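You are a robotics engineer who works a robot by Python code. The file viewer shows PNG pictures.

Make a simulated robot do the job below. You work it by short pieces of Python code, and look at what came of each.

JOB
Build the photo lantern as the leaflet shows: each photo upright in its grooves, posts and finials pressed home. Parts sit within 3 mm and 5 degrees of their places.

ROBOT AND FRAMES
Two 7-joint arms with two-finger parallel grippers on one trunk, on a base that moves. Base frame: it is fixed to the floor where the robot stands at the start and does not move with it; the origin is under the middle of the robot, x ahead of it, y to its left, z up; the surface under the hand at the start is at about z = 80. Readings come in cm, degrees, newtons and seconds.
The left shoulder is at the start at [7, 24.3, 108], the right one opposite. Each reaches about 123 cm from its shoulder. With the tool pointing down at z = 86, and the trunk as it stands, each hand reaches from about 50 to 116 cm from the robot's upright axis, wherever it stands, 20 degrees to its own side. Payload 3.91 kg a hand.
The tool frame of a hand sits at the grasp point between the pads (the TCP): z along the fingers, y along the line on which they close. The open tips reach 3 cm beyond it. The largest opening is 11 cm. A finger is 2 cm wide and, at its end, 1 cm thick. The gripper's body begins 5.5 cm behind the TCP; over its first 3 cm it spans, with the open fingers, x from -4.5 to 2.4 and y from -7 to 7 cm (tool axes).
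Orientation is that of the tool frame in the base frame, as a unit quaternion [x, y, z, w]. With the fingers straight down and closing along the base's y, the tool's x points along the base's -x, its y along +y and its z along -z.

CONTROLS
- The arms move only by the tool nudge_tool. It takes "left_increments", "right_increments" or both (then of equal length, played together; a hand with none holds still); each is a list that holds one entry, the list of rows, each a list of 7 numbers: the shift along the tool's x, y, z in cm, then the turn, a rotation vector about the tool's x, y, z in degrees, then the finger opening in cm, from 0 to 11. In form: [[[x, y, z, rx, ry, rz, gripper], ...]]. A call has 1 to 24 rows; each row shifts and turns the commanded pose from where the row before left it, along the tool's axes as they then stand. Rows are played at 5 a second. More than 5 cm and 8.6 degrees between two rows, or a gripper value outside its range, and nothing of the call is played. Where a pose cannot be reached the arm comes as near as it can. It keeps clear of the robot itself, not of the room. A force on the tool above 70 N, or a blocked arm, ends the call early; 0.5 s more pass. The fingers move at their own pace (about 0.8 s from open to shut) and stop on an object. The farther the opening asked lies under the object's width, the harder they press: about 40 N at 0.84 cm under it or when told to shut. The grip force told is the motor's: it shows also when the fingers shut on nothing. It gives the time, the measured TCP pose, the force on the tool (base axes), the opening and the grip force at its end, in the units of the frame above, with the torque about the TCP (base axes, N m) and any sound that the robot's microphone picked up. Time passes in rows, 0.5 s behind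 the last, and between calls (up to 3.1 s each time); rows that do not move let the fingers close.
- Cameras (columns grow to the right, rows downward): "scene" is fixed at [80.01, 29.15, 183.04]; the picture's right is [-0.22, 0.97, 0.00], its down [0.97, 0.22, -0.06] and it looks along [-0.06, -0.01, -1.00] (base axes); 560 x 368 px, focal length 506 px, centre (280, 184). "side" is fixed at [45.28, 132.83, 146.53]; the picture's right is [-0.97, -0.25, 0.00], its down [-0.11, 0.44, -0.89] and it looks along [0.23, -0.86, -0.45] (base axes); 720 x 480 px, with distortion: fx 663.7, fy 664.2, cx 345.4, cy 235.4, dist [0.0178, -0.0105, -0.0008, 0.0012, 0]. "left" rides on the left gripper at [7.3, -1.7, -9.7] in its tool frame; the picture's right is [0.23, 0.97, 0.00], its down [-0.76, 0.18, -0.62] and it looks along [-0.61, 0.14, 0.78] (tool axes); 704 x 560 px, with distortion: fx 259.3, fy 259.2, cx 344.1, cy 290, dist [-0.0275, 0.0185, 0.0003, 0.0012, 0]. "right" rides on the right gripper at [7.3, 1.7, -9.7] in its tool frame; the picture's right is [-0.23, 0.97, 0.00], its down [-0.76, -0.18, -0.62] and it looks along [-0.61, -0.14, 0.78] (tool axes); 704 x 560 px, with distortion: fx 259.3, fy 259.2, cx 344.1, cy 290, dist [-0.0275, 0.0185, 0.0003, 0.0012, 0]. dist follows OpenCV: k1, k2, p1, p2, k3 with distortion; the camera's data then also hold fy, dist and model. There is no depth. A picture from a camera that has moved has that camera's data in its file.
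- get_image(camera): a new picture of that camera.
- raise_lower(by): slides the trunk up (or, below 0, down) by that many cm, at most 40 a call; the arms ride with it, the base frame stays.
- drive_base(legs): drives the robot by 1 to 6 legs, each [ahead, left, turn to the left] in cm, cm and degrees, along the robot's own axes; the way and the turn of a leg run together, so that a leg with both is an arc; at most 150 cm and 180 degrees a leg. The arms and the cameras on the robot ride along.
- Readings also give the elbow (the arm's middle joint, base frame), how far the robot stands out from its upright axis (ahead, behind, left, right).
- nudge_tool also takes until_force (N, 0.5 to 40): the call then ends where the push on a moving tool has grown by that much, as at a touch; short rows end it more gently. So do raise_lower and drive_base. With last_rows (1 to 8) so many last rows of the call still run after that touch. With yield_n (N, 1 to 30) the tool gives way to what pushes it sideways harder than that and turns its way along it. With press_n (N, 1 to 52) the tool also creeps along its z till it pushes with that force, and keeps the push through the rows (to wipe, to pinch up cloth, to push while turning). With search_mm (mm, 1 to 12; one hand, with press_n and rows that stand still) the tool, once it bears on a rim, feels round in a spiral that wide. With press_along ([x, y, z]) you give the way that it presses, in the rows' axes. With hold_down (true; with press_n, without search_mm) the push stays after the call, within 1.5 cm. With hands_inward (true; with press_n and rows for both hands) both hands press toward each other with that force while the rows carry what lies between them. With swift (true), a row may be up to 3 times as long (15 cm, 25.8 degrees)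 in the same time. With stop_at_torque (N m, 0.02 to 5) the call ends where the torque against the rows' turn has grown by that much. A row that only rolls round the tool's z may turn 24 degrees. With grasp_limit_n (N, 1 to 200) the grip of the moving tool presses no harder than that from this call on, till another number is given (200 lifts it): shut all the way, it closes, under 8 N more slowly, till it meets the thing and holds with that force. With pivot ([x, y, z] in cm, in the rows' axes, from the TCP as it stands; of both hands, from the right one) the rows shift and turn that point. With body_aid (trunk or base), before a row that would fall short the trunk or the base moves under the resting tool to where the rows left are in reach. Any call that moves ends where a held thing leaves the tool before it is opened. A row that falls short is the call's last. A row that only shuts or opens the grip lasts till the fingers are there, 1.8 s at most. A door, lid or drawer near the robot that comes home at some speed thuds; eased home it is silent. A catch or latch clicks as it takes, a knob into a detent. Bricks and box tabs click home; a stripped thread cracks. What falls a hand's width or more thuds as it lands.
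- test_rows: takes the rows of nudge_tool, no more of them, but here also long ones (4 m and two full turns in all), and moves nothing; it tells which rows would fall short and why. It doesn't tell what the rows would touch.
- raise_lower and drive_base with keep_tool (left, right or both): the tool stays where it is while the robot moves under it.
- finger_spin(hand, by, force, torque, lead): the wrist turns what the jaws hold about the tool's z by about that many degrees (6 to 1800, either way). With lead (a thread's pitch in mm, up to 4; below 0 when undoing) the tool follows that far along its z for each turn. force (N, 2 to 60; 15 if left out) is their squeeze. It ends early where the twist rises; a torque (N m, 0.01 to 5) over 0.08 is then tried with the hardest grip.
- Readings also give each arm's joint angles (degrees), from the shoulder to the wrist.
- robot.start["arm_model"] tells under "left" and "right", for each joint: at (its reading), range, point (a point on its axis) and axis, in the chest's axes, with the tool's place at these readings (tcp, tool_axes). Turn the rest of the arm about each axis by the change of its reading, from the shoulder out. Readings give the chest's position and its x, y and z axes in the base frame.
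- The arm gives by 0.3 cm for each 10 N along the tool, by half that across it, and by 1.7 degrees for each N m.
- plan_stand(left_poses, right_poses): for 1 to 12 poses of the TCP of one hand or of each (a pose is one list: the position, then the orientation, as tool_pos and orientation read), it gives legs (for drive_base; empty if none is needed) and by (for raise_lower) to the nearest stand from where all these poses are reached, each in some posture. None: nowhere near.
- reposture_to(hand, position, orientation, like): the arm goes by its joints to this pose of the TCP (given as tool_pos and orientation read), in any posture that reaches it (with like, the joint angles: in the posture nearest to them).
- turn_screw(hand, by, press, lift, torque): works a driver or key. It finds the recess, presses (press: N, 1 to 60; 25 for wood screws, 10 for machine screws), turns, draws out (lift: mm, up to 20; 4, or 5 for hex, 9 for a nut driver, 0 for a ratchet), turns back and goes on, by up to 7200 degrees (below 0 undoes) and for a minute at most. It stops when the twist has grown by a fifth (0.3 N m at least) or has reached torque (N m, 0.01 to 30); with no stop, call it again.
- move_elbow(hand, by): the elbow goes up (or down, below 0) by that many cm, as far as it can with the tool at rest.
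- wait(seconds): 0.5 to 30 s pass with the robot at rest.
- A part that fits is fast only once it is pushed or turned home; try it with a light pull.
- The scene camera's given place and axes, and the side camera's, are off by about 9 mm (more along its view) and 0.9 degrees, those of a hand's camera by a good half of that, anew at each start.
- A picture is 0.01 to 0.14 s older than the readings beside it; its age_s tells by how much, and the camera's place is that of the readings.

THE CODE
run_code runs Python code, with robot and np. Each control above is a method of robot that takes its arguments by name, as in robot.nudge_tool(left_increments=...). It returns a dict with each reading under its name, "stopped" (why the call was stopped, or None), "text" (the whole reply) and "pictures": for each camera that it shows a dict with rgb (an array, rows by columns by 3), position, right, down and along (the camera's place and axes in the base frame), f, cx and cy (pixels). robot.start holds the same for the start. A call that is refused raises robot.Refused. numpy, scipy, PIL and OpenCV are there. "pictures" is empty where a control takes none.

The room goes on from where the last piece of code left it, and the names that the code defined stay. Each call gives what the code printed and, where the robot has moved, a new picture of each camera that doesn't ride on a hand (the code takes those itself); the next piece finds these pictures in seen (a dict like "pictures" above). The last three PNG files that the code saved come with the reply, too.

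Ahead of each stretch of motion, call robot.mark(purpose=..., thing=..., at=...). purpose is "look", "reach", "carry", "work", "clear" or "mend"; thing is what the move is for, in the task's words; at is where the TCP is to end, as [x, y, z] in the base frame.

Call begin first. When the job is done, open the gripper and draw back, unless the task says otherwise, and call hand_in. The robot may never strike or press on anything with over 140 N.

Request:
begin()

```text
The code runs in /workdir/runs/start0.
clock: 0.0
left_tool_pos: [64.59, 63.44, 114.52]
left_orientation: [0.0, 1.0, 0.001, 0.0]
left_wrist_force: [0.3, 0.5, 0.1]
left_ft_torque: [0.01, -0.01, 0.0]
left_grip_width: 11.0
left_finger_force: 0.0
left_joint angles: [103.2, 78.5, -76.2, 98.7, 96.8, -115.6, 22.1]
left_elbow: [20.74, 76.92, 112.04]
right_tool_pos: [73.84, 4.39, 110.25]
right_orientation: [0.0, 1.0, -0.001, 0.001]
right_wrist_force: [-0.2, 0.3, 0.4]
right_ft_torque: [-0.01, 0.01, 0.0]
right_grip_width: 11.02
right_finger_force: 0.1
right_joint angles: [92.0, 20.9, -68.5, 96.6, -85.8, 111.5, -103.2]
right_elbow: [58.71, -40.23, 111.04]
trunk travel left (down, up): [-52.5, 41.5]
robot x, y, heading: [0.02, -0.09, -0.4]
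stands out: [79.3, 27.0, 84.9, 48.6]
chest position: [0.96, 0.45, 107.86]
chest axes: [[1.0, 0.0, -0.009], [0.0, 1.0, -0.0041], [0.009, 0.0041, 1.0]]
at 0 s; pictures: scene, side
```

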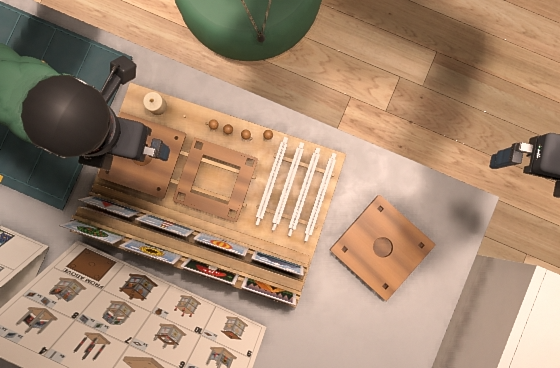

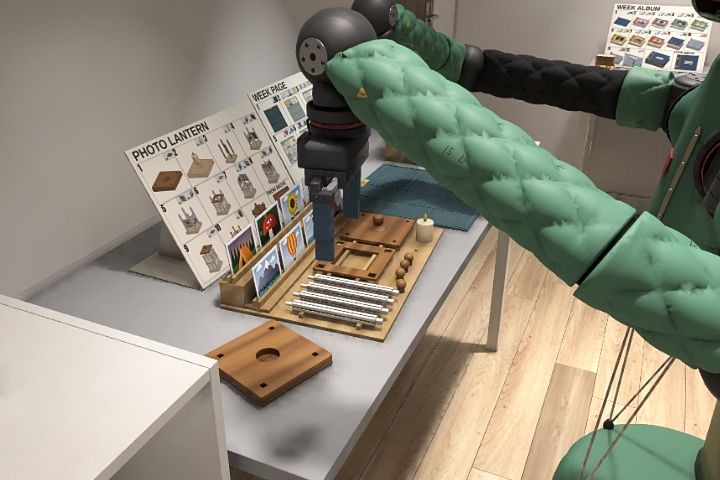

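```python
from PIL import Image
import cv2, json
print({k:v for k,v in robot.start.items() if k not in('pictures','text')})
P={}
for c in ['scene','side','left','right']:
    r=robot.get_image(camera=c)
    p=r['pictures'][c]; P[c]=p
    print(c,{k:v for k,v in p.items() if k!='rgb'})
Image.fromarray(P['left']['rgb']).save('l.png')
Image.fromarray(P['right']['rgb']).save('r.png')
Image.fromarray(P['side']['rgb'][60:420,110:470]).resize((1440,1440),Image.LANCZOS).save('s.png')
```

```text
{'stopped': None, 'clock': 0.0, 'left_tool_pos': [64.59, 63.44, 114.52], 'left_orientation': [0.0, 1.0, 0.001, 0.0], 'left_wrist_force': [0.3, 0.5, 0.1], 'left_ft_torque': [0.01, -0.01, 0.0], 'left_grip_width': 11.0, 'left_finger_force': 0.0, 'left_joint angles': [103.2, 78.5, -76.2, 98.7, 96.8, -115.6, 22.1], 'left_elbow': [20.74, 76.92, 112.04], 'right_tool_pos': [73.84, 4.39, 110.25], 'right_orientation': [0.0, 1.0, -0.001, 0.001], 'right_wrist_force': [-0.2, 0.3, 0.4], 'right_ft_torque': [-0.01, 0.01, 0.0], 'right_grip_width': 11.02, 'right_finger_force': 0.1, 'right_joint angles': [92.0, 20.9, -68.5, 96.6, -85.8, 111.5, -103.2], 'right_elbow': [58.71, -40.23, 111.04], 'trunk travel left (down, up)': [-52.5, 41.5], 'robot x, y, heading': [0.02, -0.09, -0.4], 'stands out': [79.3, 27.0, 84.9, 48.6], 'chest position': [0.96, 0.45, 107.86], 'chest axes': [[1.0, 0.0, -0.009], [0.0, 1.0, -0.0041], [0.009, 0.0041, 1.0]], 'arm_model': {'left': {'at': [103.22, 78.48, -76.21, 98.75, 96.84, -115.6, 22.09], 'range': [[-66.0, 170.0], [-23.0, 147.0], [-147.0, 147.0], [2.0, 144.0], [-164.0, 164.0], [-115.0, 115.0], [-172.0, 172.0]], 'point': [[6.03, 15.15, 0.19], [6.03, 23.81, 0.23], [9.18, 39.7, 1.06], [19.74, 76.06, 4.7], [34.17, 74.08, 12.23], [62.29, 62.46, 27.29], [62.38, 62.5, 21.79]], 'axis':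 [[0.0, -1.0, -0.0041], [-0.2373, -0.004, 0.9714], [-0.1939, -0.9797, -0.0514], [0.4574, -0.044, -0.8882], [-0.8283, 0.3424, -0.4435], [-0.3758, -0.9266, -0.0135], [-0.0169, -0.0077, 0.9998]], 'slides': [False, False, False, False, False, False, False], 'tcp': [62.61, 62.6, 8.29], 'tool_axes': [[-0.9999, -0.0001, -0.0169], [-0.0002, 1.0, 0.0077], [0.0169, 0.0077, -0.9998]]}, 'right': {'at': [91.98, 20.91, -68.52, 96.62, -85.78, 111.52, -103.21], 'range': [[-66.0, 170.0], [-23.0, 147.0], [-147.0, 147.0], [2.0, 144.0], [-164.0, 164.0], [-115.0, 115.0], [-172.0, 172.0]], 'point': [[6.03, -16.03, 0.06], [6.03, -24.69, 0.03], [21.17, -30.48, 0.66], [57.68, -40.78, 3.57], [64.54, -27.3, 9.9], [71.54, 3.36, 22.69], [71.63, 3.4, 17.19]], 'axis': [[0.0, -1.0, -0.0041], [0.0435, 0.0041, -0.999], [0.9333, -0.357, 0.0392], [-0.171, -0.3458, 0.9226], [0.2061, 0.9031, 0.3767], [-0.9734, 0.2284, -0.0151], [0.0172, 0.0069, -0.9998]], 'slides': [False, False, False, False, False, False, False], 'tcp': [71.86, 3.49, 3.69], 'tool_axes': [[-0.9999, 0.0, -0.0172], [-0.0002, 1.0, 0.0069], [0.0172, 0.0069, -0.9998]]}}}
scene {'position': array([ 80.01,  29.15, 183.04]), 'right': array([-0.2229,  0.9748,  0.    ]), 'down': array([ 0.9731,  0.2226, -0.059 ]), 'along': array([-0.0575, -0.0132, -0.9983]), 'f': 505.5, 'cx': 280.0, 'cy': 184.0, 'age_s': 0.125}
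side {'position': array([ 45.28, 132.83, 146.53]), 'right': array([-0.9673, -0.2536,  0.    ]), 'down': array([-0.1148,  0.4378, -0.8917]), 'along': array([ 0.2262, -0.8626, -0.4526]), 'f': 663.7, 'cx': 345.4, 'cy': 235.4, 'fy': 664.2, 'dist': array([ 0.0178, -0.0105, -0.0008,  0.0012,  0.    ]), 'model': 'radial', 'age_s': 0.118}
left {'position': array([ 57.49,  62.02, 124.2 ]), 'right': array([-2.261e-01,  9.741e-01, -3.000e-04]), 'down': array([0.7628, 0.1772, 0.622 ]), 'along': array([ 0.6059,  0.1403, -0.7831]), 'f': 259.3, 'cx': 344.1, 'cy': 290.0, 'fy': 259.2, 'dist': array([-0.0275,  0.0185,  0.0003,  0.0012,  0.    ]), 'model': 'radial', 'age_s': 0.102}
right {'position': array([ 66.69,   6.07, 120.01]), 'right': array([ 2.259e-01,  9.742e-01, -6.000e-04]), 'down': array([ 0.7618, -0.1764,  0.6234]), 'along': array([ 0.6072, -0.1413, -0.7819]), 'f': 259.3, 'cx': 344.1, 'cy': 290.0, 'fy': 259.2, 'dist': array([-0.0275,  0.0185,  0.0003,  0.0012,  0.    ]), 'model': 'radial', 'age_s': 0.124}
at 0 s; pictures: l.png, r.png, s.png
```

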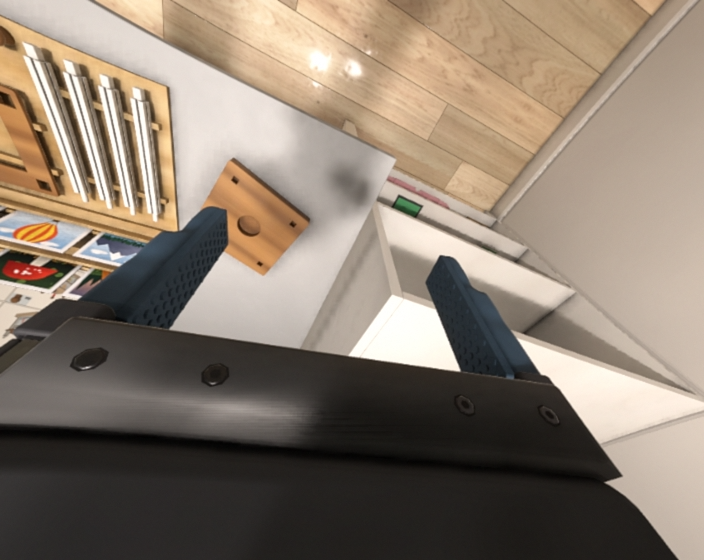

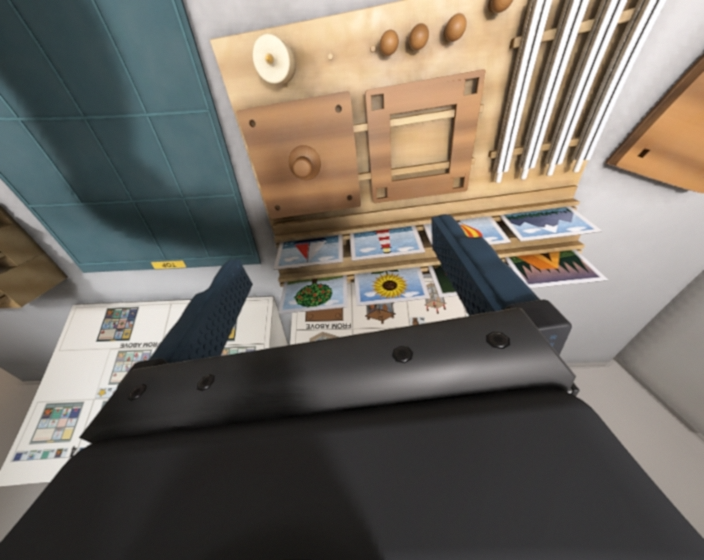

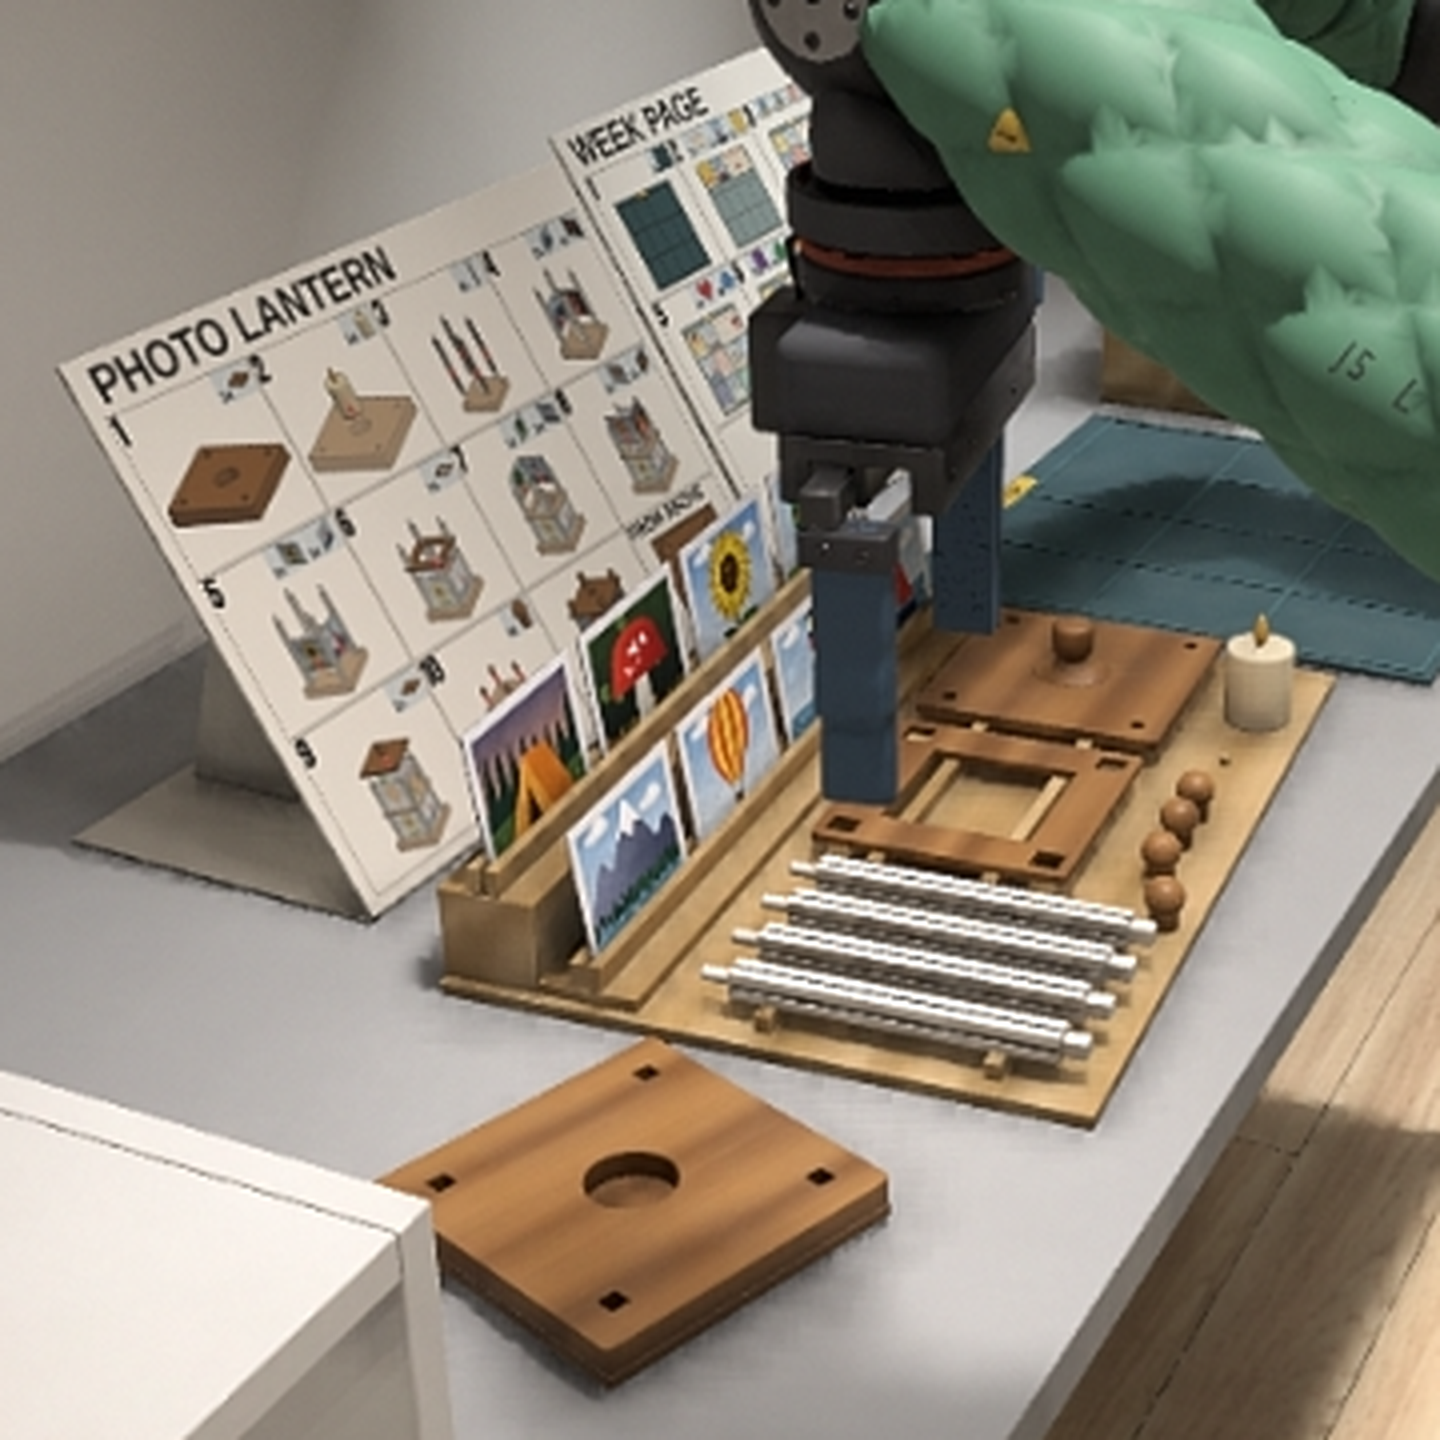

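```python
def avg(c,n=8):
    ims=[]
    for i in range(n):
        p=robot.get_image(camera=c)['pictures'][c]
        ims.append(p['rgb'].astype(np.float32))
    p=dict(p); p['rgb']=np.clip(np.mean(ims,0)+.5,0,255).astype(np.uint8); p['rgbf']=np.mean(ims,0)
    return p
def crop(p,x0,y0,x1,y1,s,name,rot=0):
    im=Image.fromarray(p['rgb'][y0:y1,x0:x1]).resize((int((x1-x0)*s),int((y1-y0)*s)),Image.BICUBIC)
    if rot: im=im.rotate(rot,expand=True)
    im.save(name)
A0={c:avg(c) for c in ['scene','side','left','right']}
crop(A0['scene'],0,220,290,368,5,'a.png',180)
crop(A0['scene'],50,70,450,320,4,'b.png',180)
crop(A0['side'],110,80,330,300,7,'c.png')
print(robot.get_image(camera='scene')['text'])
```

```text
taken
at 0 s; pictures: a.png, b.png, c.png
```

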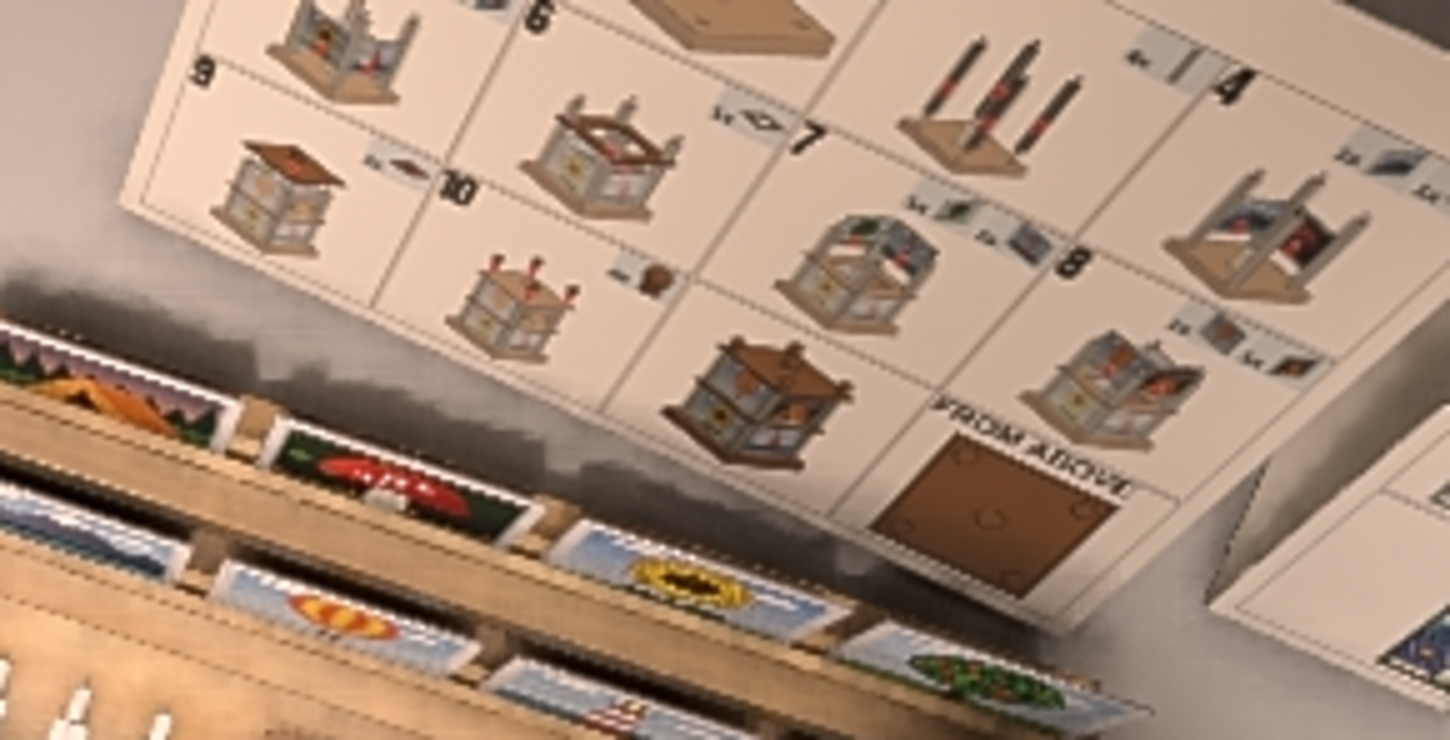

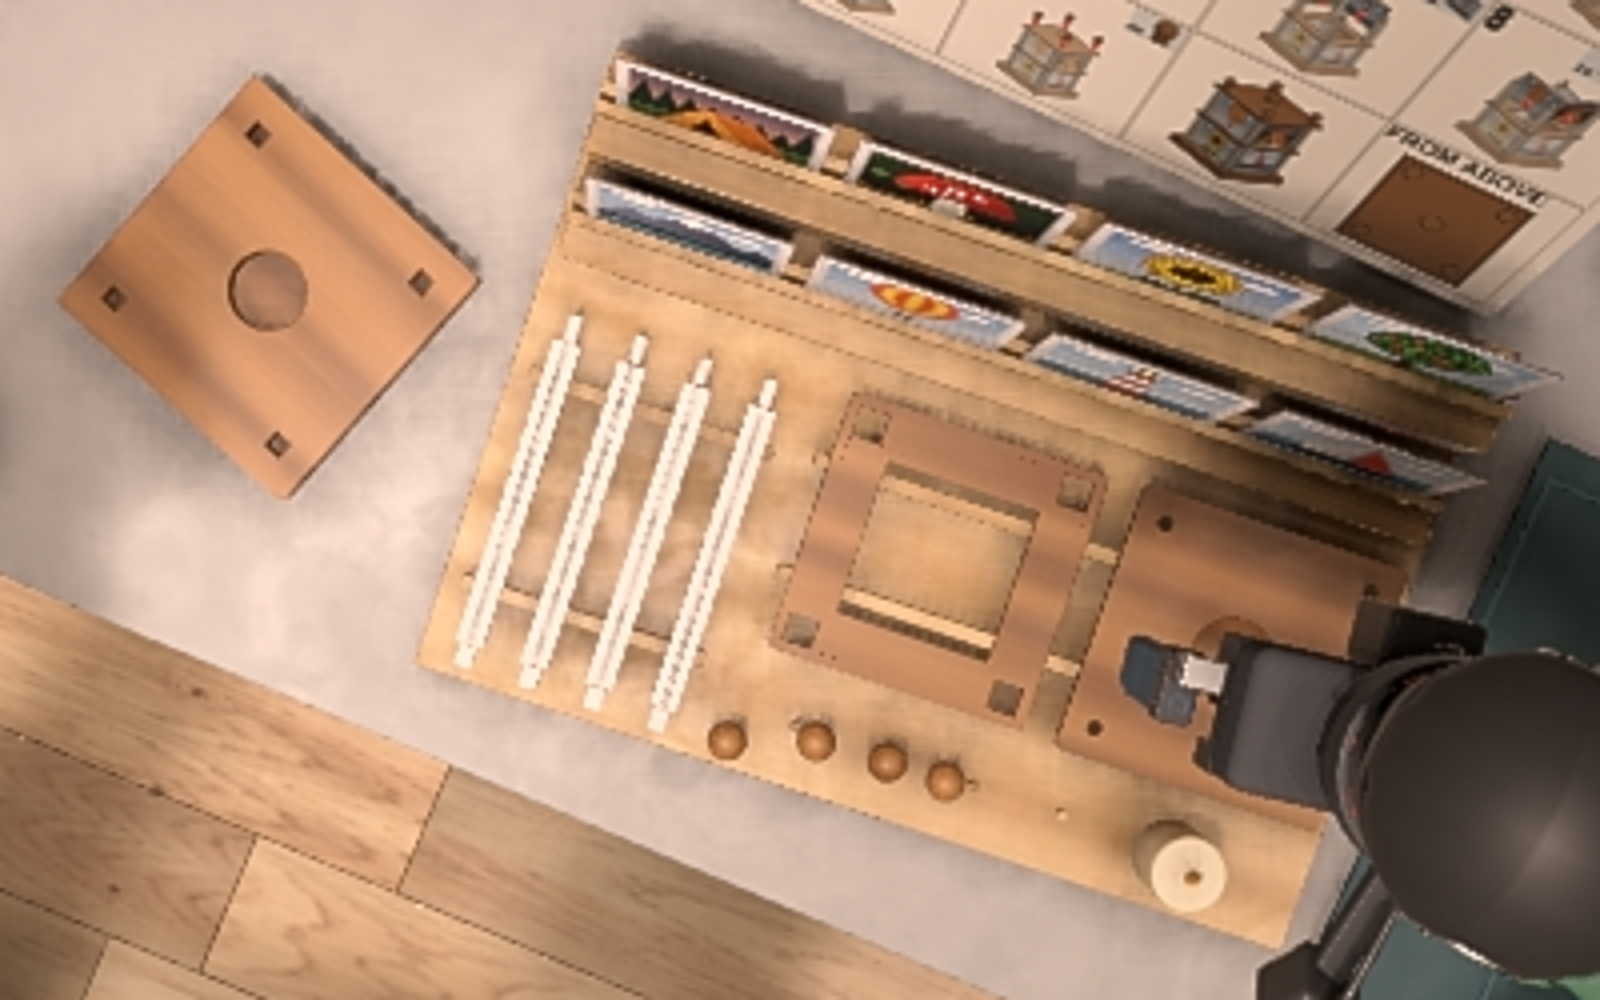

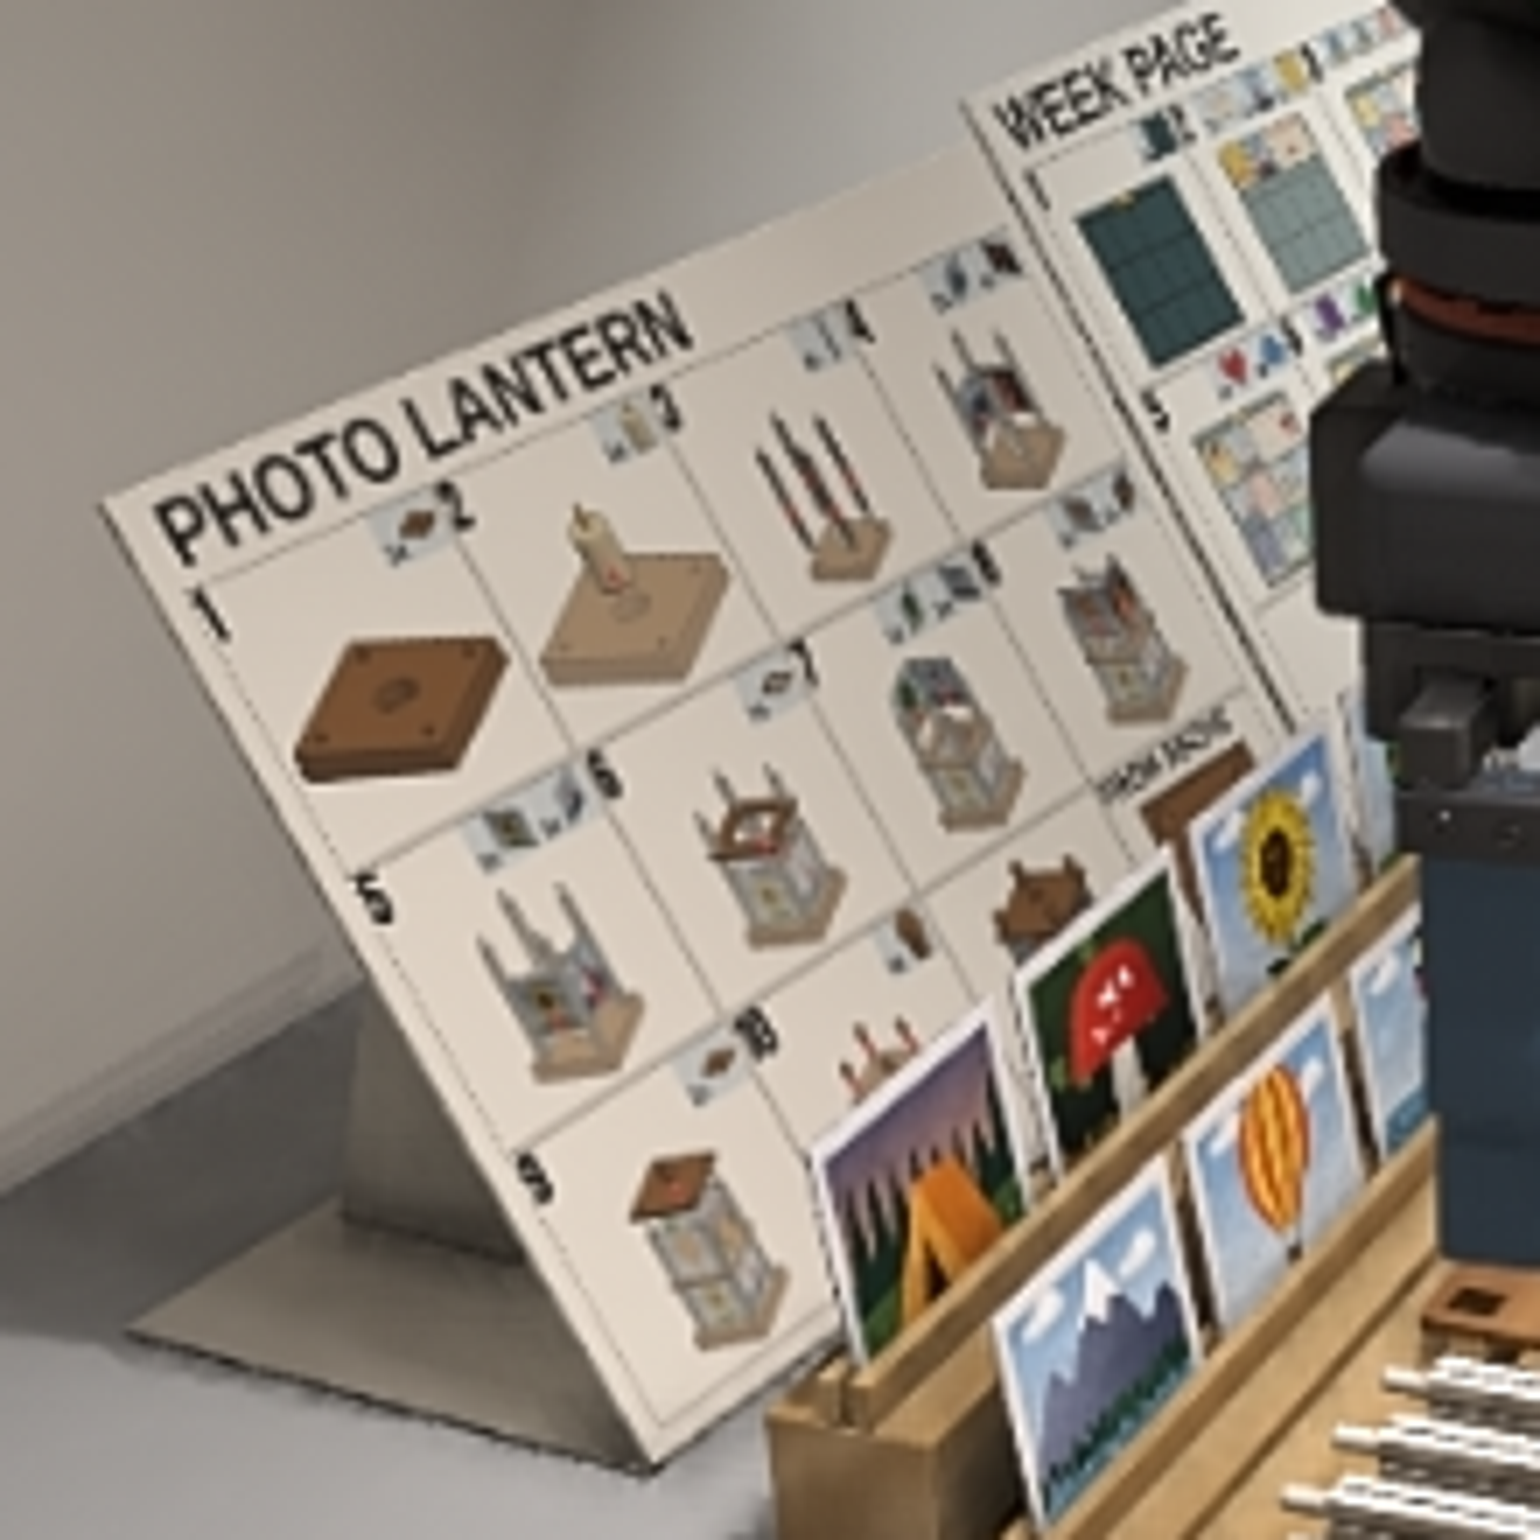

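```python
lib = r'''
import numpy as np, cv2
from PIL import Image, ImageDraw
from scipy.spatial.transform import Rotation as Rot
from scipy.optimize import least_squares
from scipy import ndimage as ndi
def unit(v):
    v=np.asarray(v,float); return v/np.linalg.norm(v)
def orth(M):
    U,_,Vt=np.linalg.svd(M); return U@Vt
class Cam:
    def __init__(s,p=None,**k):
        if p is not None:
            s.pos=np.array(p['position'],float)
            s.R=orth(np.array([p['right'],p['down'],p['along']],float).T)
            s.fx=p['f']; s.fy=p.get('fy',p['f']); s.cx=p['cx']; s.cy=p['cy']
            s.d=np.array(p.get('dist',np.zeros(5)),float)
        s.__dict__.update(k)
    def copy(s,**k):
        c=Cam(); c.__dict__.update(s.__dict__); c.__dict__.update(k); return c
    def proj(s,X):
        X=np.asarray(X,float); Y=(X-s.pos)@s.R
        x=Y[...,0]/Y[...,2]; y=Y[...,1]/Y[...,2]; r2=x*x+y*y
        k1,k2,p1,p2,k3=s.d; g=1+k1*r2+k2*r2**2+k3*r2**3
        xd=x*g+2*p1*x*y+p2*(r2+2*x*x); yd=y*g+p1*(r2+2*y*y)+2*p2*x*y
        return np.stack([s.fx*xd+s.cx,s.fy*yd+s.cy],-1)
    def ray(s,uv):
        uv=np.asarray(uv,float)
        xd=(uv[...,0]-s.cx)/s.fx; yd=(uv[...,1]-s.cy)/s.fy; x=xd.copy(); y=yd.copy()
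        k1,k2,p1,p2,k3=s.d
        for i in range(30):
            r2=x*x+y*y; g=1+k1*r2+k2*r2**2+k3*r2**3
            x,y=(xd-2*p1*x*y-p2*(r2+2*x*x))/g,(yd-p1*(r2+2*y*y)-2*p2*x*y)/g
        d=np.stack([x,y,np.ones_like(x)],-1)@s.R.T
        return d/np.linalg.norm(d,axis=-1,keepdims=True)
    def onz(s,uv,z):
        d=s.ray(uv); return s.pos+d*((z-s.pos[2])/d[...,2])[...,None]
    def onplane(s,uv,p0,n):
        d=s.ray(uv); return s.pos+d*(((np.asarray(p0)-s.pos)@n)/(d@n))[...,None]
def tri(obs):
    A=np.zeros((3,3)); b=np.zeros(3)
    for c,uv in obs:
        d=c.ray(uv); M=np.eye(3)-np.outer(d,d); A+=M; b+=M@c.pos
    X=np.linalg.solve(A,b)
    return X,[np.round(c.proj(X)-np.array(uv),2) for c,uv in obs]
def zoom(img,x0,y0,x1,y1,s,name=None,pts=None,lines=None,step=10,gamma=1.0):
    if isinstance(img,dict): img=img['rgb']
    x0,y0=max(int(x0),0),max(int(y0),0); x1,y1=min(int(x1),img.shape[1]),min(int(y1),img.shape[0])
    a=img[y0:y1,x0:x1]
    if gamma!=1: a=(255*(a/255.)**gamma).astype(np.uint8)
    im=Image.fromarray(a).resize((int((x1-x0)*s),int((y1-y0)*s)),Image.BICUBIC)
    d=ImageDraw.Draw(im); f=lambda p:((p[0]-x0+.5)*s,(p[1]-y0+.5)*s)
    if step:
        for x in range((x0//step+1)*step,x1,step):
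            X=f((x,0))[0]; d.line([(X,0),(X,8)],fill=(255,255,0)); d.text((X+2,8),str(x),fill=(0,255,255))
        for y in range((y0//step+1)*step,y1,step):
            Y=f((0,y))[1]; d.line([(0,Y),(8,Y)],fill=(255,255,0)); d.text((10,Y-5),str(y),fill=(0,255,255))
    if lines is not None:
        for L in lines: d.line([f(p) for p in L],fill=(0,255,0),width=1)
    if pts is not None:
        for p in pts:
            X,Y=f(p); d.line([(X-4,Y),(X+4,Y)],fill=(255,0,255)); d.line([(X,Y-4),(X,Y+4)],fill=(255,0,255))
    if name: im.save(name)
    return im
def rectify(img,cam,o,ex,ey,w,h,ppc,name=None):
    if isinstance(img,dict): img=img['rgb']
    u,v=np.meshgrid((np.arange(int(w*ppc))+.5)/ppc,(np.arange(int(h*ppc))+.5)/ppc)
    X=np.asarray(o)+u[...,None]*np.asarray(ex)+v[...,None]*np.asarray(ey)
    uv=cam.proj(X).astype(np.float32)
    out=cv2.remap(img,uv[...,0],uv[...,1],cv2.INTER_CUBIC)
    if name: Image.fromarray(out).save(name)
    return out
'''
open('lib.py','w').write(lib); exec(lib)
np.set_printoptions(precision=3,suppress=True,linewidth=150)
C0={c:Cam(A0[c]) for c in A0}
sb=lambda x,y:(450-x/4-.5,320-y/4-.5)   # from b.png
ss=lambda x,y:(110+x/4-.5,60+y/4-.5)    # from s.png
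pairs={'hole_far':(sb(258,133),ss(440,1182)),'hole_right':(sb(421,283),ss(645,1072)),'hole_near':(sb(277,443),ss(820,1176)),'hole_left':(sb(113,298),ss(613,1300)),
'cornerR':(sb(480,280),ss(650,1038)),'cornerN':(sb(288,497),ss(887,1175)),'cornerL':(sb(60,300),ss(607,1350)),
'trayNL':(sb(420,662),ss(1095,1120)),'trayNR':(sb(1283,945),ss(1335,675)),'flame':(sb(1193,877),ss(1262,622)),
'fin1':(sb(727,740),ss(1165,893)),'fin2':(sb(816,741),ss(1162,848)),'fin3':(sb(887,762),ss(1179,815)),'fin4':(sb(945,781),ss(1195,788)),
'post1pin':(sb(578,315),ss(703,970)),'post1ten':(sb(463,666),ss(1090,1045)),'post4pin':(sb(770,380),ss(792,866)),'post4ten':(sb(657,728),ss(1155,928)),
'frameNL':(sb(800,630),ss(1048,858)),'frameNR':(sb(1005,697),ss(1110,764)),'frameFL':(sb(869,425),ss(842,823)),
'mountTL':(sb(588,178),ss(568,830)),'mountTR':(sb(795,243),ss(668,738)),'tentTL':(sb(618,58),ss(463,738)),'tentTR':(sb(833,128),ss(570,650))}
for k,(a,b) in pairs.items():
    X,e=tri([(C0['scene'],a),(C0['side'],b)]); print(k,X,e)
zoom(A0['right'],200,0,620,330,3.5,'a.png',step=20)
zoom(A0['left'],0,20,330,300,4.5,'b.png',step=20)
```

```text
hole_far [88.652 52.764 79.678] [array([-0.84, -4.66]), array([-5.76, -0.4 ])]
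hole_right [83.192 43.181 79.586] [array([-0.54, -4.22]), array([-4.92, -0.11])]
hole_near [73.567 48.592 79.711] [array([-0.43, -4.42]), array([-5.5 ,  0.15])]
hole_left [78.931 58.192 79.861] [array([-0.67, -4.38]), array([-5.82, -0.11])]
cornerR [84.026 40.319 79.351] [array([-0.51, -4.18]), array([-4.77, -0.11])]
cornerN [70.988 47.523 79.458] [array([-0.35, -4.32]), array([-5.37,  0.24])]
cornerL [78.202 60.818 79.739] [array([-0.72, -4.53]), array([-6.17, -0.12])]
trayNL [63.908 39.296 77.719] [array([-0.16, -4.35]), array([-5.19,  0.52])]
trayNR [59.341 -8.646 76.958] [array([-0.21, -3.88]), array([-3.39,  0.72])]
flame [62.888 -1.157 83.404] [array([-0.2 , -4.11]), array([-3.6,  0.7])]
fin1 [63.838 22.831 79.672] [array([-0.13, -4.09]), array([-4.28,  0.57])]
fin2 [64.803 18.335 79.543] [array([-0.14, -4.03]), array([-4.09,  0.56])]
fin3 [64.576 14.502 79.392] [array([-0.14, -3.82]), array([-3.78,  0.55])]
fin4 [64.28  11.342 79.337] [array([-0.15, -3.77]), array([-3.67,  0.56])]
post1pin [83.369 35.037 79.771] [array([-0.46, -4.28]), array([-4.71, -0.05])]
post1ten [64.604 36.901 79.957] [array([-0.15, -4.03]), array([-4.66,  0.48])]
post4pin [82.316 24.785 79.664] [array([-0.37, -4.36]), array([-4.49,  0.06])]
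post4ten [63.664 26.49  79.897] [array([-0.13, -4.14]), array([-4.45,  0.57])]
frameNL [70.208 20.415 79.37 ] [array([-0.2 , -4.04]), array([-4.14,  0.41])]
frameNR [69.223  9.273 79.045] [array([-0.18, -3.67]), array([-3.51,  0.45])]
frameFL [81.287 19.332 79.263] [array([-0.3 , -3.99]), array([-3.98,  0.13])]
mountTL [89.438 35.545 86.69 ] [array([-0.63, -4.87]), array([-5.04, -0.31])]
mountTR [88.526 25.284 86.321] [array([-0.55, -5.68]), array([-5.51, -0.21])]
tentTL [94.513 35.104 90.572] [array([-0.77, -5.44]), array([-5.36, -0.57])]
tentTR [93.544 24.905 90.354] [array([-0.64, -6.07]), array([-5.62, -0.45])]
at 0 s; pictures: a.png, b.png
```

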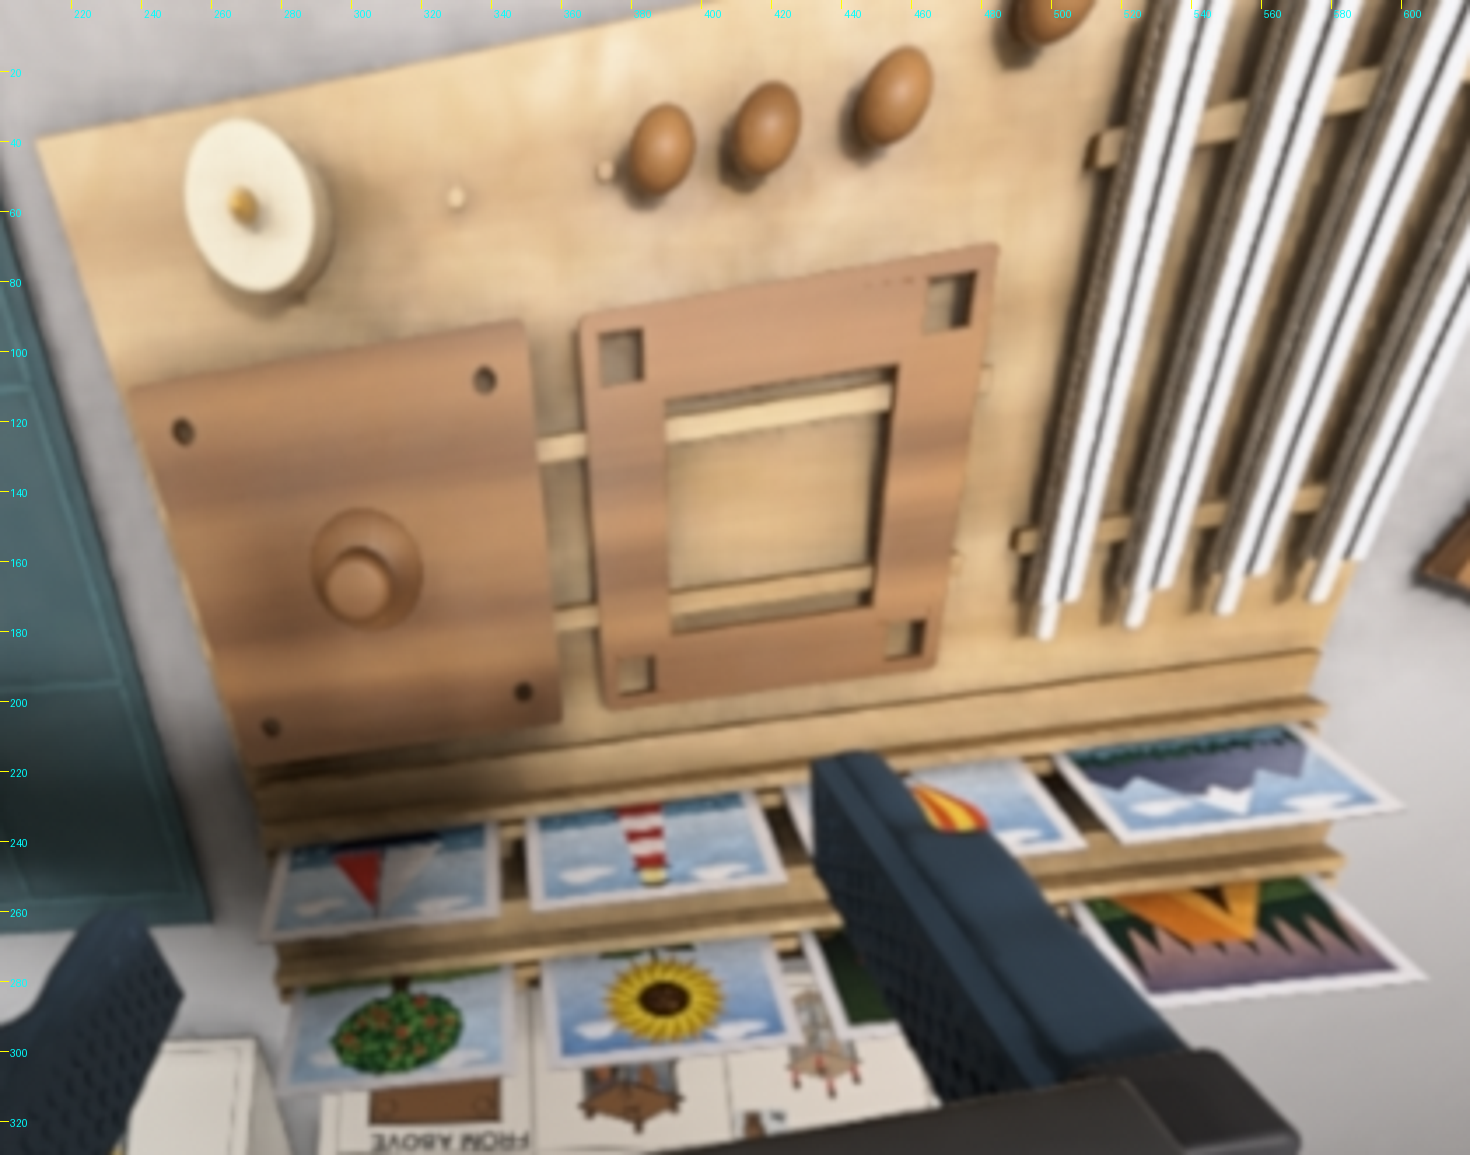

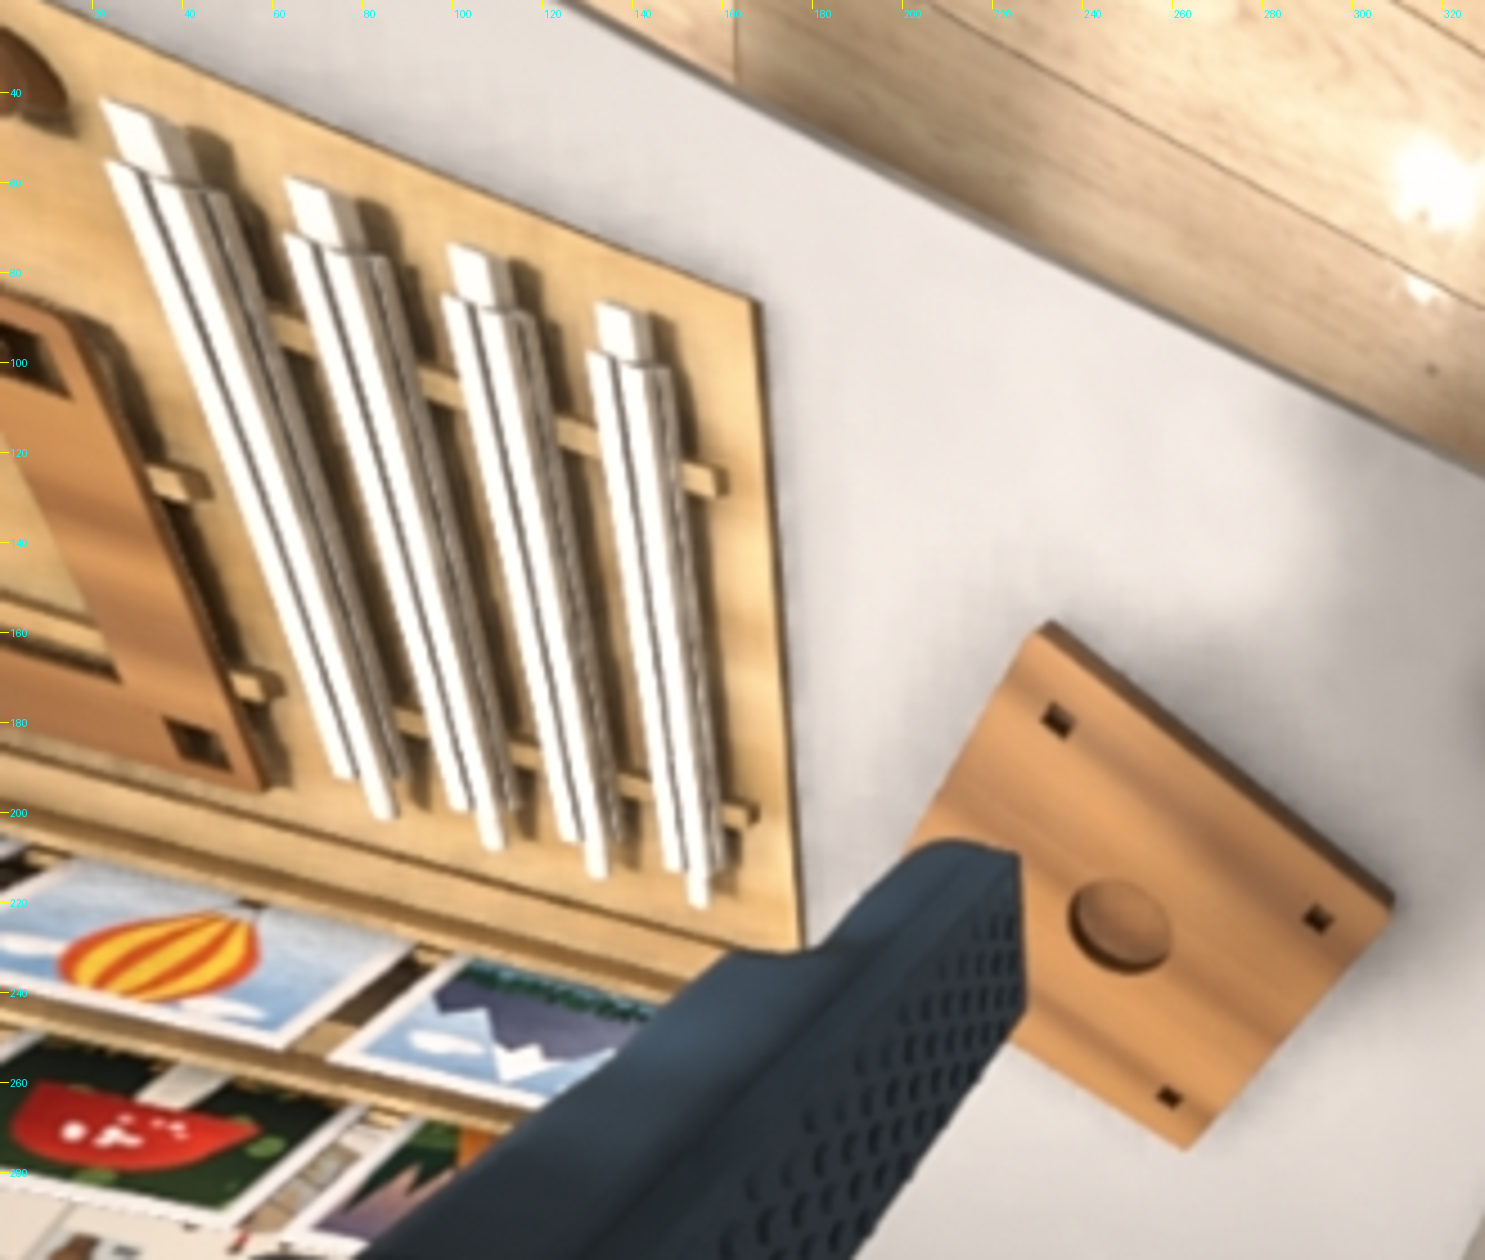

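```python
lib2=r'''
def pose_of(r,h):
    return np.array(r[h+'_tool_pos'],float), Rot.from_quat(r[h+'_orientation']).as_matrix()
NOM={'left':(np.array([7.3,-1.7,-9.7]),orth(np.array([[0.2261,0.9741,0],[-0.7622,0.1768,-0.6227],[-0.6065,0.1408,0.7825]]).T)),
     'right':(np.array([7.3,1.7,-9.7]),orth(np.array([[-0.2261,0.9741,0],[-0.7622,-0.1768,-0.6227],[-0.6065,-0.1408,0.7825]]).T))}
def corr(cam,x):
    # x: shift (cm) and turn (deg) in the camera's own axes
    return cam.copy(pos=cam.pos+cam.R@x[:3],R=cam.R@Rot.from_rotvec(np.radians(x[3:6])).as_matrix())
'''
exec(lib2); open('lib.py','a').write(lib2)
zr=lambda x,y:(200+x/3.5-.5,y/3.5-.5); zl=lambda x,y:(x/4.5-.5,20+y/4.5-.5)
OBS=[]  # (view, point, uv, sigma)
for k,(a,b) in pairs.items():
    OBS+= [('scene0',k,a,.4),('side0',k,b,.5)]
for k,p in dict(trayNR=(37,140),flame=(242,205),fin4=(662,149),fin3=(768,129),fin2=(894,96),frameNR=(621,356),frameNL=(950,299),frameFL=(905,638),frameFR=(635,674),
  roofNR=(182,431),roofNL=(484,380),roofFR=(271,727),roofFL=(523,692),post4pin=(1045,638),post1pin=(1318,600),mountTL=(1405,805),mountTR=(1120,842),tentTL=(1428,978),tentTR=(1152,1005),peg=(456,197)).items():
    OBS.append(('right0',k,zr(*p),.6))
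for k,p in dict(hole_near=(1058,720),hole_left=(1318,918),hole_far=(1168,1097),cornerN=(1035,632),cornerL=(1392,912),cornerF=(1187,1148),trayNL=(750,298),frameFL=(196,743),post1pin=(700,905),post4pin=(388,818),mountTR=(328,1057)).items():
    OBS.append(('left0',k,zl(*p),.6))
for k,p in dict(frameFR=(1074,492),roofNL=(1094,728),roofFL=(1165,523),roofFR=(1371,591),peg=(1062,812),cornerF=(255,75)).items(): OBS.append(('scene0',k,sb(*p),.4))
for k,p in dict(roofNL=(1137,724),roofNR=(1190,645),roofFL=(946,695),roofFR=(1012,619),peg=(1225,760)).items(): OBS.append(('side0',k,ss(*p),.5))
VIEWS={c+'0':(c,C0[c]) for c in C0}
def ba(OBS,VIEWS,cons=None,verbose=True):
    names=sorted({o[1] for o in OBS}); cams=['scene','side','left','right']
    X0=[]
    for n in names:
        ob=[(VIEWS[o[0]][1],o[2]) for o in OBS if o[1]==n]
        X0.append(tri(ob)[0] if len(ob)>1 else ob[0][0].onz(ob[0][1],80))
    x0=np.r_[np.zeros(24),np.ravel(X0)]
    sg=np.r_[[.5,.5,.9,.5,.5,.5]*2,[.3,.3,.3,.3,.3,.3]*2]
    byv={v:[o for o in OBS if o[0]==v] for v in VIEWS}
    def f(x):
        Pn=dict(zip(names,x[24:].reshape(-1,3))); res=[x[:24]/sg]
        for v,ob in byv.items():
            if not ob: continue
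            c,cam=VIEWS[v]; i=cams.index(c); cc=corr(cam,x[6*i:6*i+6])
            res.append(((cc.proj(np.array([Pn[o[1]] for o in ob]))-np.array([o[2] for o in ob]))/np.array([o[3] for o in ob])[:,None]).ravel())
        if cons: res.append(np.array(cons(Pn)))
        return np.concatenate(res)
    s=least_squares(f,x0,loss='soft_l1',f_scale=2)
    Pn=dict(zip(names,s.x[24:].reshape(-1,3))); off={c:s.x[6*i:6*i+6] for i,c in enumerate(cams)}
    if verbose:
        print('cost',s.cost,len(s.fun)); print(off)
    return Pn,off
def cons(Pn):
    r=[]
    for g in (['hole_far','hole_right','hole_near','hole_left','cornerR','cornerN','cornerL','cornerF'],['frameNL','frameNR','frameFL','frameFR'],['roofNL','roofNR','roofFL','roofFR'],['trayNL','trayNR'],['fin1','fin2','fin3','fin4'],['mountTL','mountTR']):
        z=np.array([Pn[n][2] for n in g]); r+=list((z-z.mean())/.03)
    return r
Pn,OFF=ba(OBS,VIEWS,cons)
for k,v in Pn.items(): print(k,v)
H=[Pn['hole_'+k] for k in ('far','right','near','left')]
print([np.linalg.norm(H[i]-H[i-1]) for i in range(4)],[np.degrees(np.arctan2(*(H[i]-H[i-1])[[1,0]])) for i in range(4)])
```

```text
cost 39.883198531533665 232
{'scene': array([ 0.178, -0.912, -0.6  ,  0.334, -0.035, -0.147]), 'side': array([ 0.024, -0.152, -0.485,  0.759, -0.173,  0.002]), 'left': array([-0.124,  0.04 ,  0.586, -0.183,  0.478,  0.068]), 'right': array([ 0.012,  0.053, -0.161,  0.368, -0.085,  0.081])}
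cornerF [90.617 53.415 81.53 ]
cornerL [77.508 60.613 81.529]
cornerN [70.39  47.452 81.521]
cornerR [83.318 40.294 81.526]
fin1 [63.433 22.877 81.956]
fin2 [64.423 18.448 81.951]
fin3 [64.22  14.748 81.951]
fin4 [63.92  11.603 81.948]
flame [62.629 -0.64  86.141]
frameFL [80.629 19.493 81.723]
frameFR [79.627  8.62  81.718]
frameNL [69.727 20.536 81.724]
frameNR [68.754  9.629 81.719]
hole_far [87.904 52.619 81.536]
hole_left [78.286 57.948 81.544]
hole_near [72.995 48.354 81.542]
hole_right [82.513 43.091 81.538]
mountTL [88.701 35.591 88.589]
mountTR [87.862 25.5   88.577]
peg [63.395  5.094 80.357]
post1pin [82.702 35.088 82.051]
post1ten [64.141 36.774 82.052]
post4pin [81.735 24.912 82.024]
post4ten [63.253 26.497 82.179]
roofFL [79.236  3.86  81.792]
roofFR [78.195 -7.101 81.792]
roofNL [68.29   4.858 81.796]
roofNR [67.286 -6.071 81.793]
tentTL [93.752 35.214 92.608]
tentTR [92.764 25.293 92.7  ]
trayNL [63.42  39.163 79.868]
trayNR [59.039 -7.817 79.88 ]
[np.float64(10.995894341334864), np.float64(10.947088695940753), np.float64(10.876444553583001), np.float64(10.956195388862083)] [np.float64(-28.991243709516283), np.float64(-119.50212362684623), np.float64(151.05890724644763), np.float64(61.122984351784154)]
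at 0 s; pictures: none, as the robot has not moved
```

```python
CC={c:corr(C0[c],OFF[c]) for c in C0}
sa=lambda x,y:(290-x/5-.5,368-y/5-.5); sc=lambda x,y:(110+x/7-.5,80+y/7-.5)
L={}
for k,(a,b) in dict(BL=(sa(120,205),sc(650,1468)),n9=(sa(202,72),sc(535,1180)),n10=(sa(457,188),sc(755,1033)),n6=(sa(537,14),sc(604,777)),n7=(sa(808,137),sc(806,665)),n8=(sa(1073,263),sc(988,563)),n4=(sa(1233,88),sc(858,322))).items():
    L[k],e=tri([(CC['scene'],a),(CC['side'],b)]); print(k,L[k],e)
Xs=np.array(list(L.values())); c=Xs.mean(0); n=np.linalg.svd(Xs-c)[2][2]; n*=np.sign(n[2])
lex=unit(np.cross([0,0,1],n)); ley=np.cross(lex,n); print(n,lex,ley)
TL=CC['side'].onplane(sc(103,500),c,n); print('TL',TL,'BR',CC['scene'].onplane(sa(1060,635),c,n))
LN,LC,LTL=n,c,TL
rectify(A0['side'],CC['side'],TL,lex,ley,44,36,34,'a.png'); rectify(A0['scene'],CC['scene'],TL+ley*3,lex,ley,44,33,36,'b.png')
# cabinet
for nm,ob in dict(cabcorner=[(CC['scene'],(536,266)),(CC['side'],(217,361)),(CC['left'],(392,293))],tablecorner=[(CC['scene'],(497,197)),(CC['left'],(395,159))]).items(): print(nm,tri(ob))
print(CC['scene'].onz((485,368),tri([(CC['scene'],(536,266)),(CC['side'],(217,361)),(CC['left'],(392,293))])[0][2]))
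zoom(A0['scene'],400,100,560,368,4,'c.png',step=20)
```

```text
BL [101.444  31.238  79.625] [array([0.04, 0.28]), array([0.29, 0.03])]
n9 [105.218  29.186  87.244] [array([-0.  , -0.03]), array([-0.03, -0.  ])]
n10 [103.225  18.895  87.311] [array([0.01, 0.09]), array([0.08, 0.01])]
n6 [107.623  18.389  94.896] [array([-0.02, -0.23]), array([-0.18, -0.03])]
n7 [105.712   8.28   94.856] [array([-0.01, -0.19]), array([-0.14, -0.02])]
n8 [103.627  -1.668  94.961] [array([0.  , 0.01]), array([0.01, 0.  ])]
n4 [107.973  -2.577 102.534] [array([0.01, 0.26]), array([0.18, 0.02])]
[-0.853  0.168  0.494] [-0.193 -0.981  0.   ] [-0.485  0.096 -0.869]
TL [116.072  28.508 106.038] BR [ 93.186 -10.216  79.7  ]
cabcorner (array([77.434, 73.256, 97.322]), [array([ 0.27, -0.01]), array([-0.4 , -0.22]), array([-0.23, -0.49])])
tablecorner (array([64.997, 72.244, 78.564]), [array([0.49, 0.39]), array([-0.5 , -0.62])])
[95.974 68.177 97.322]
at 0 s; pictures: a.png, b.png, c.png
```

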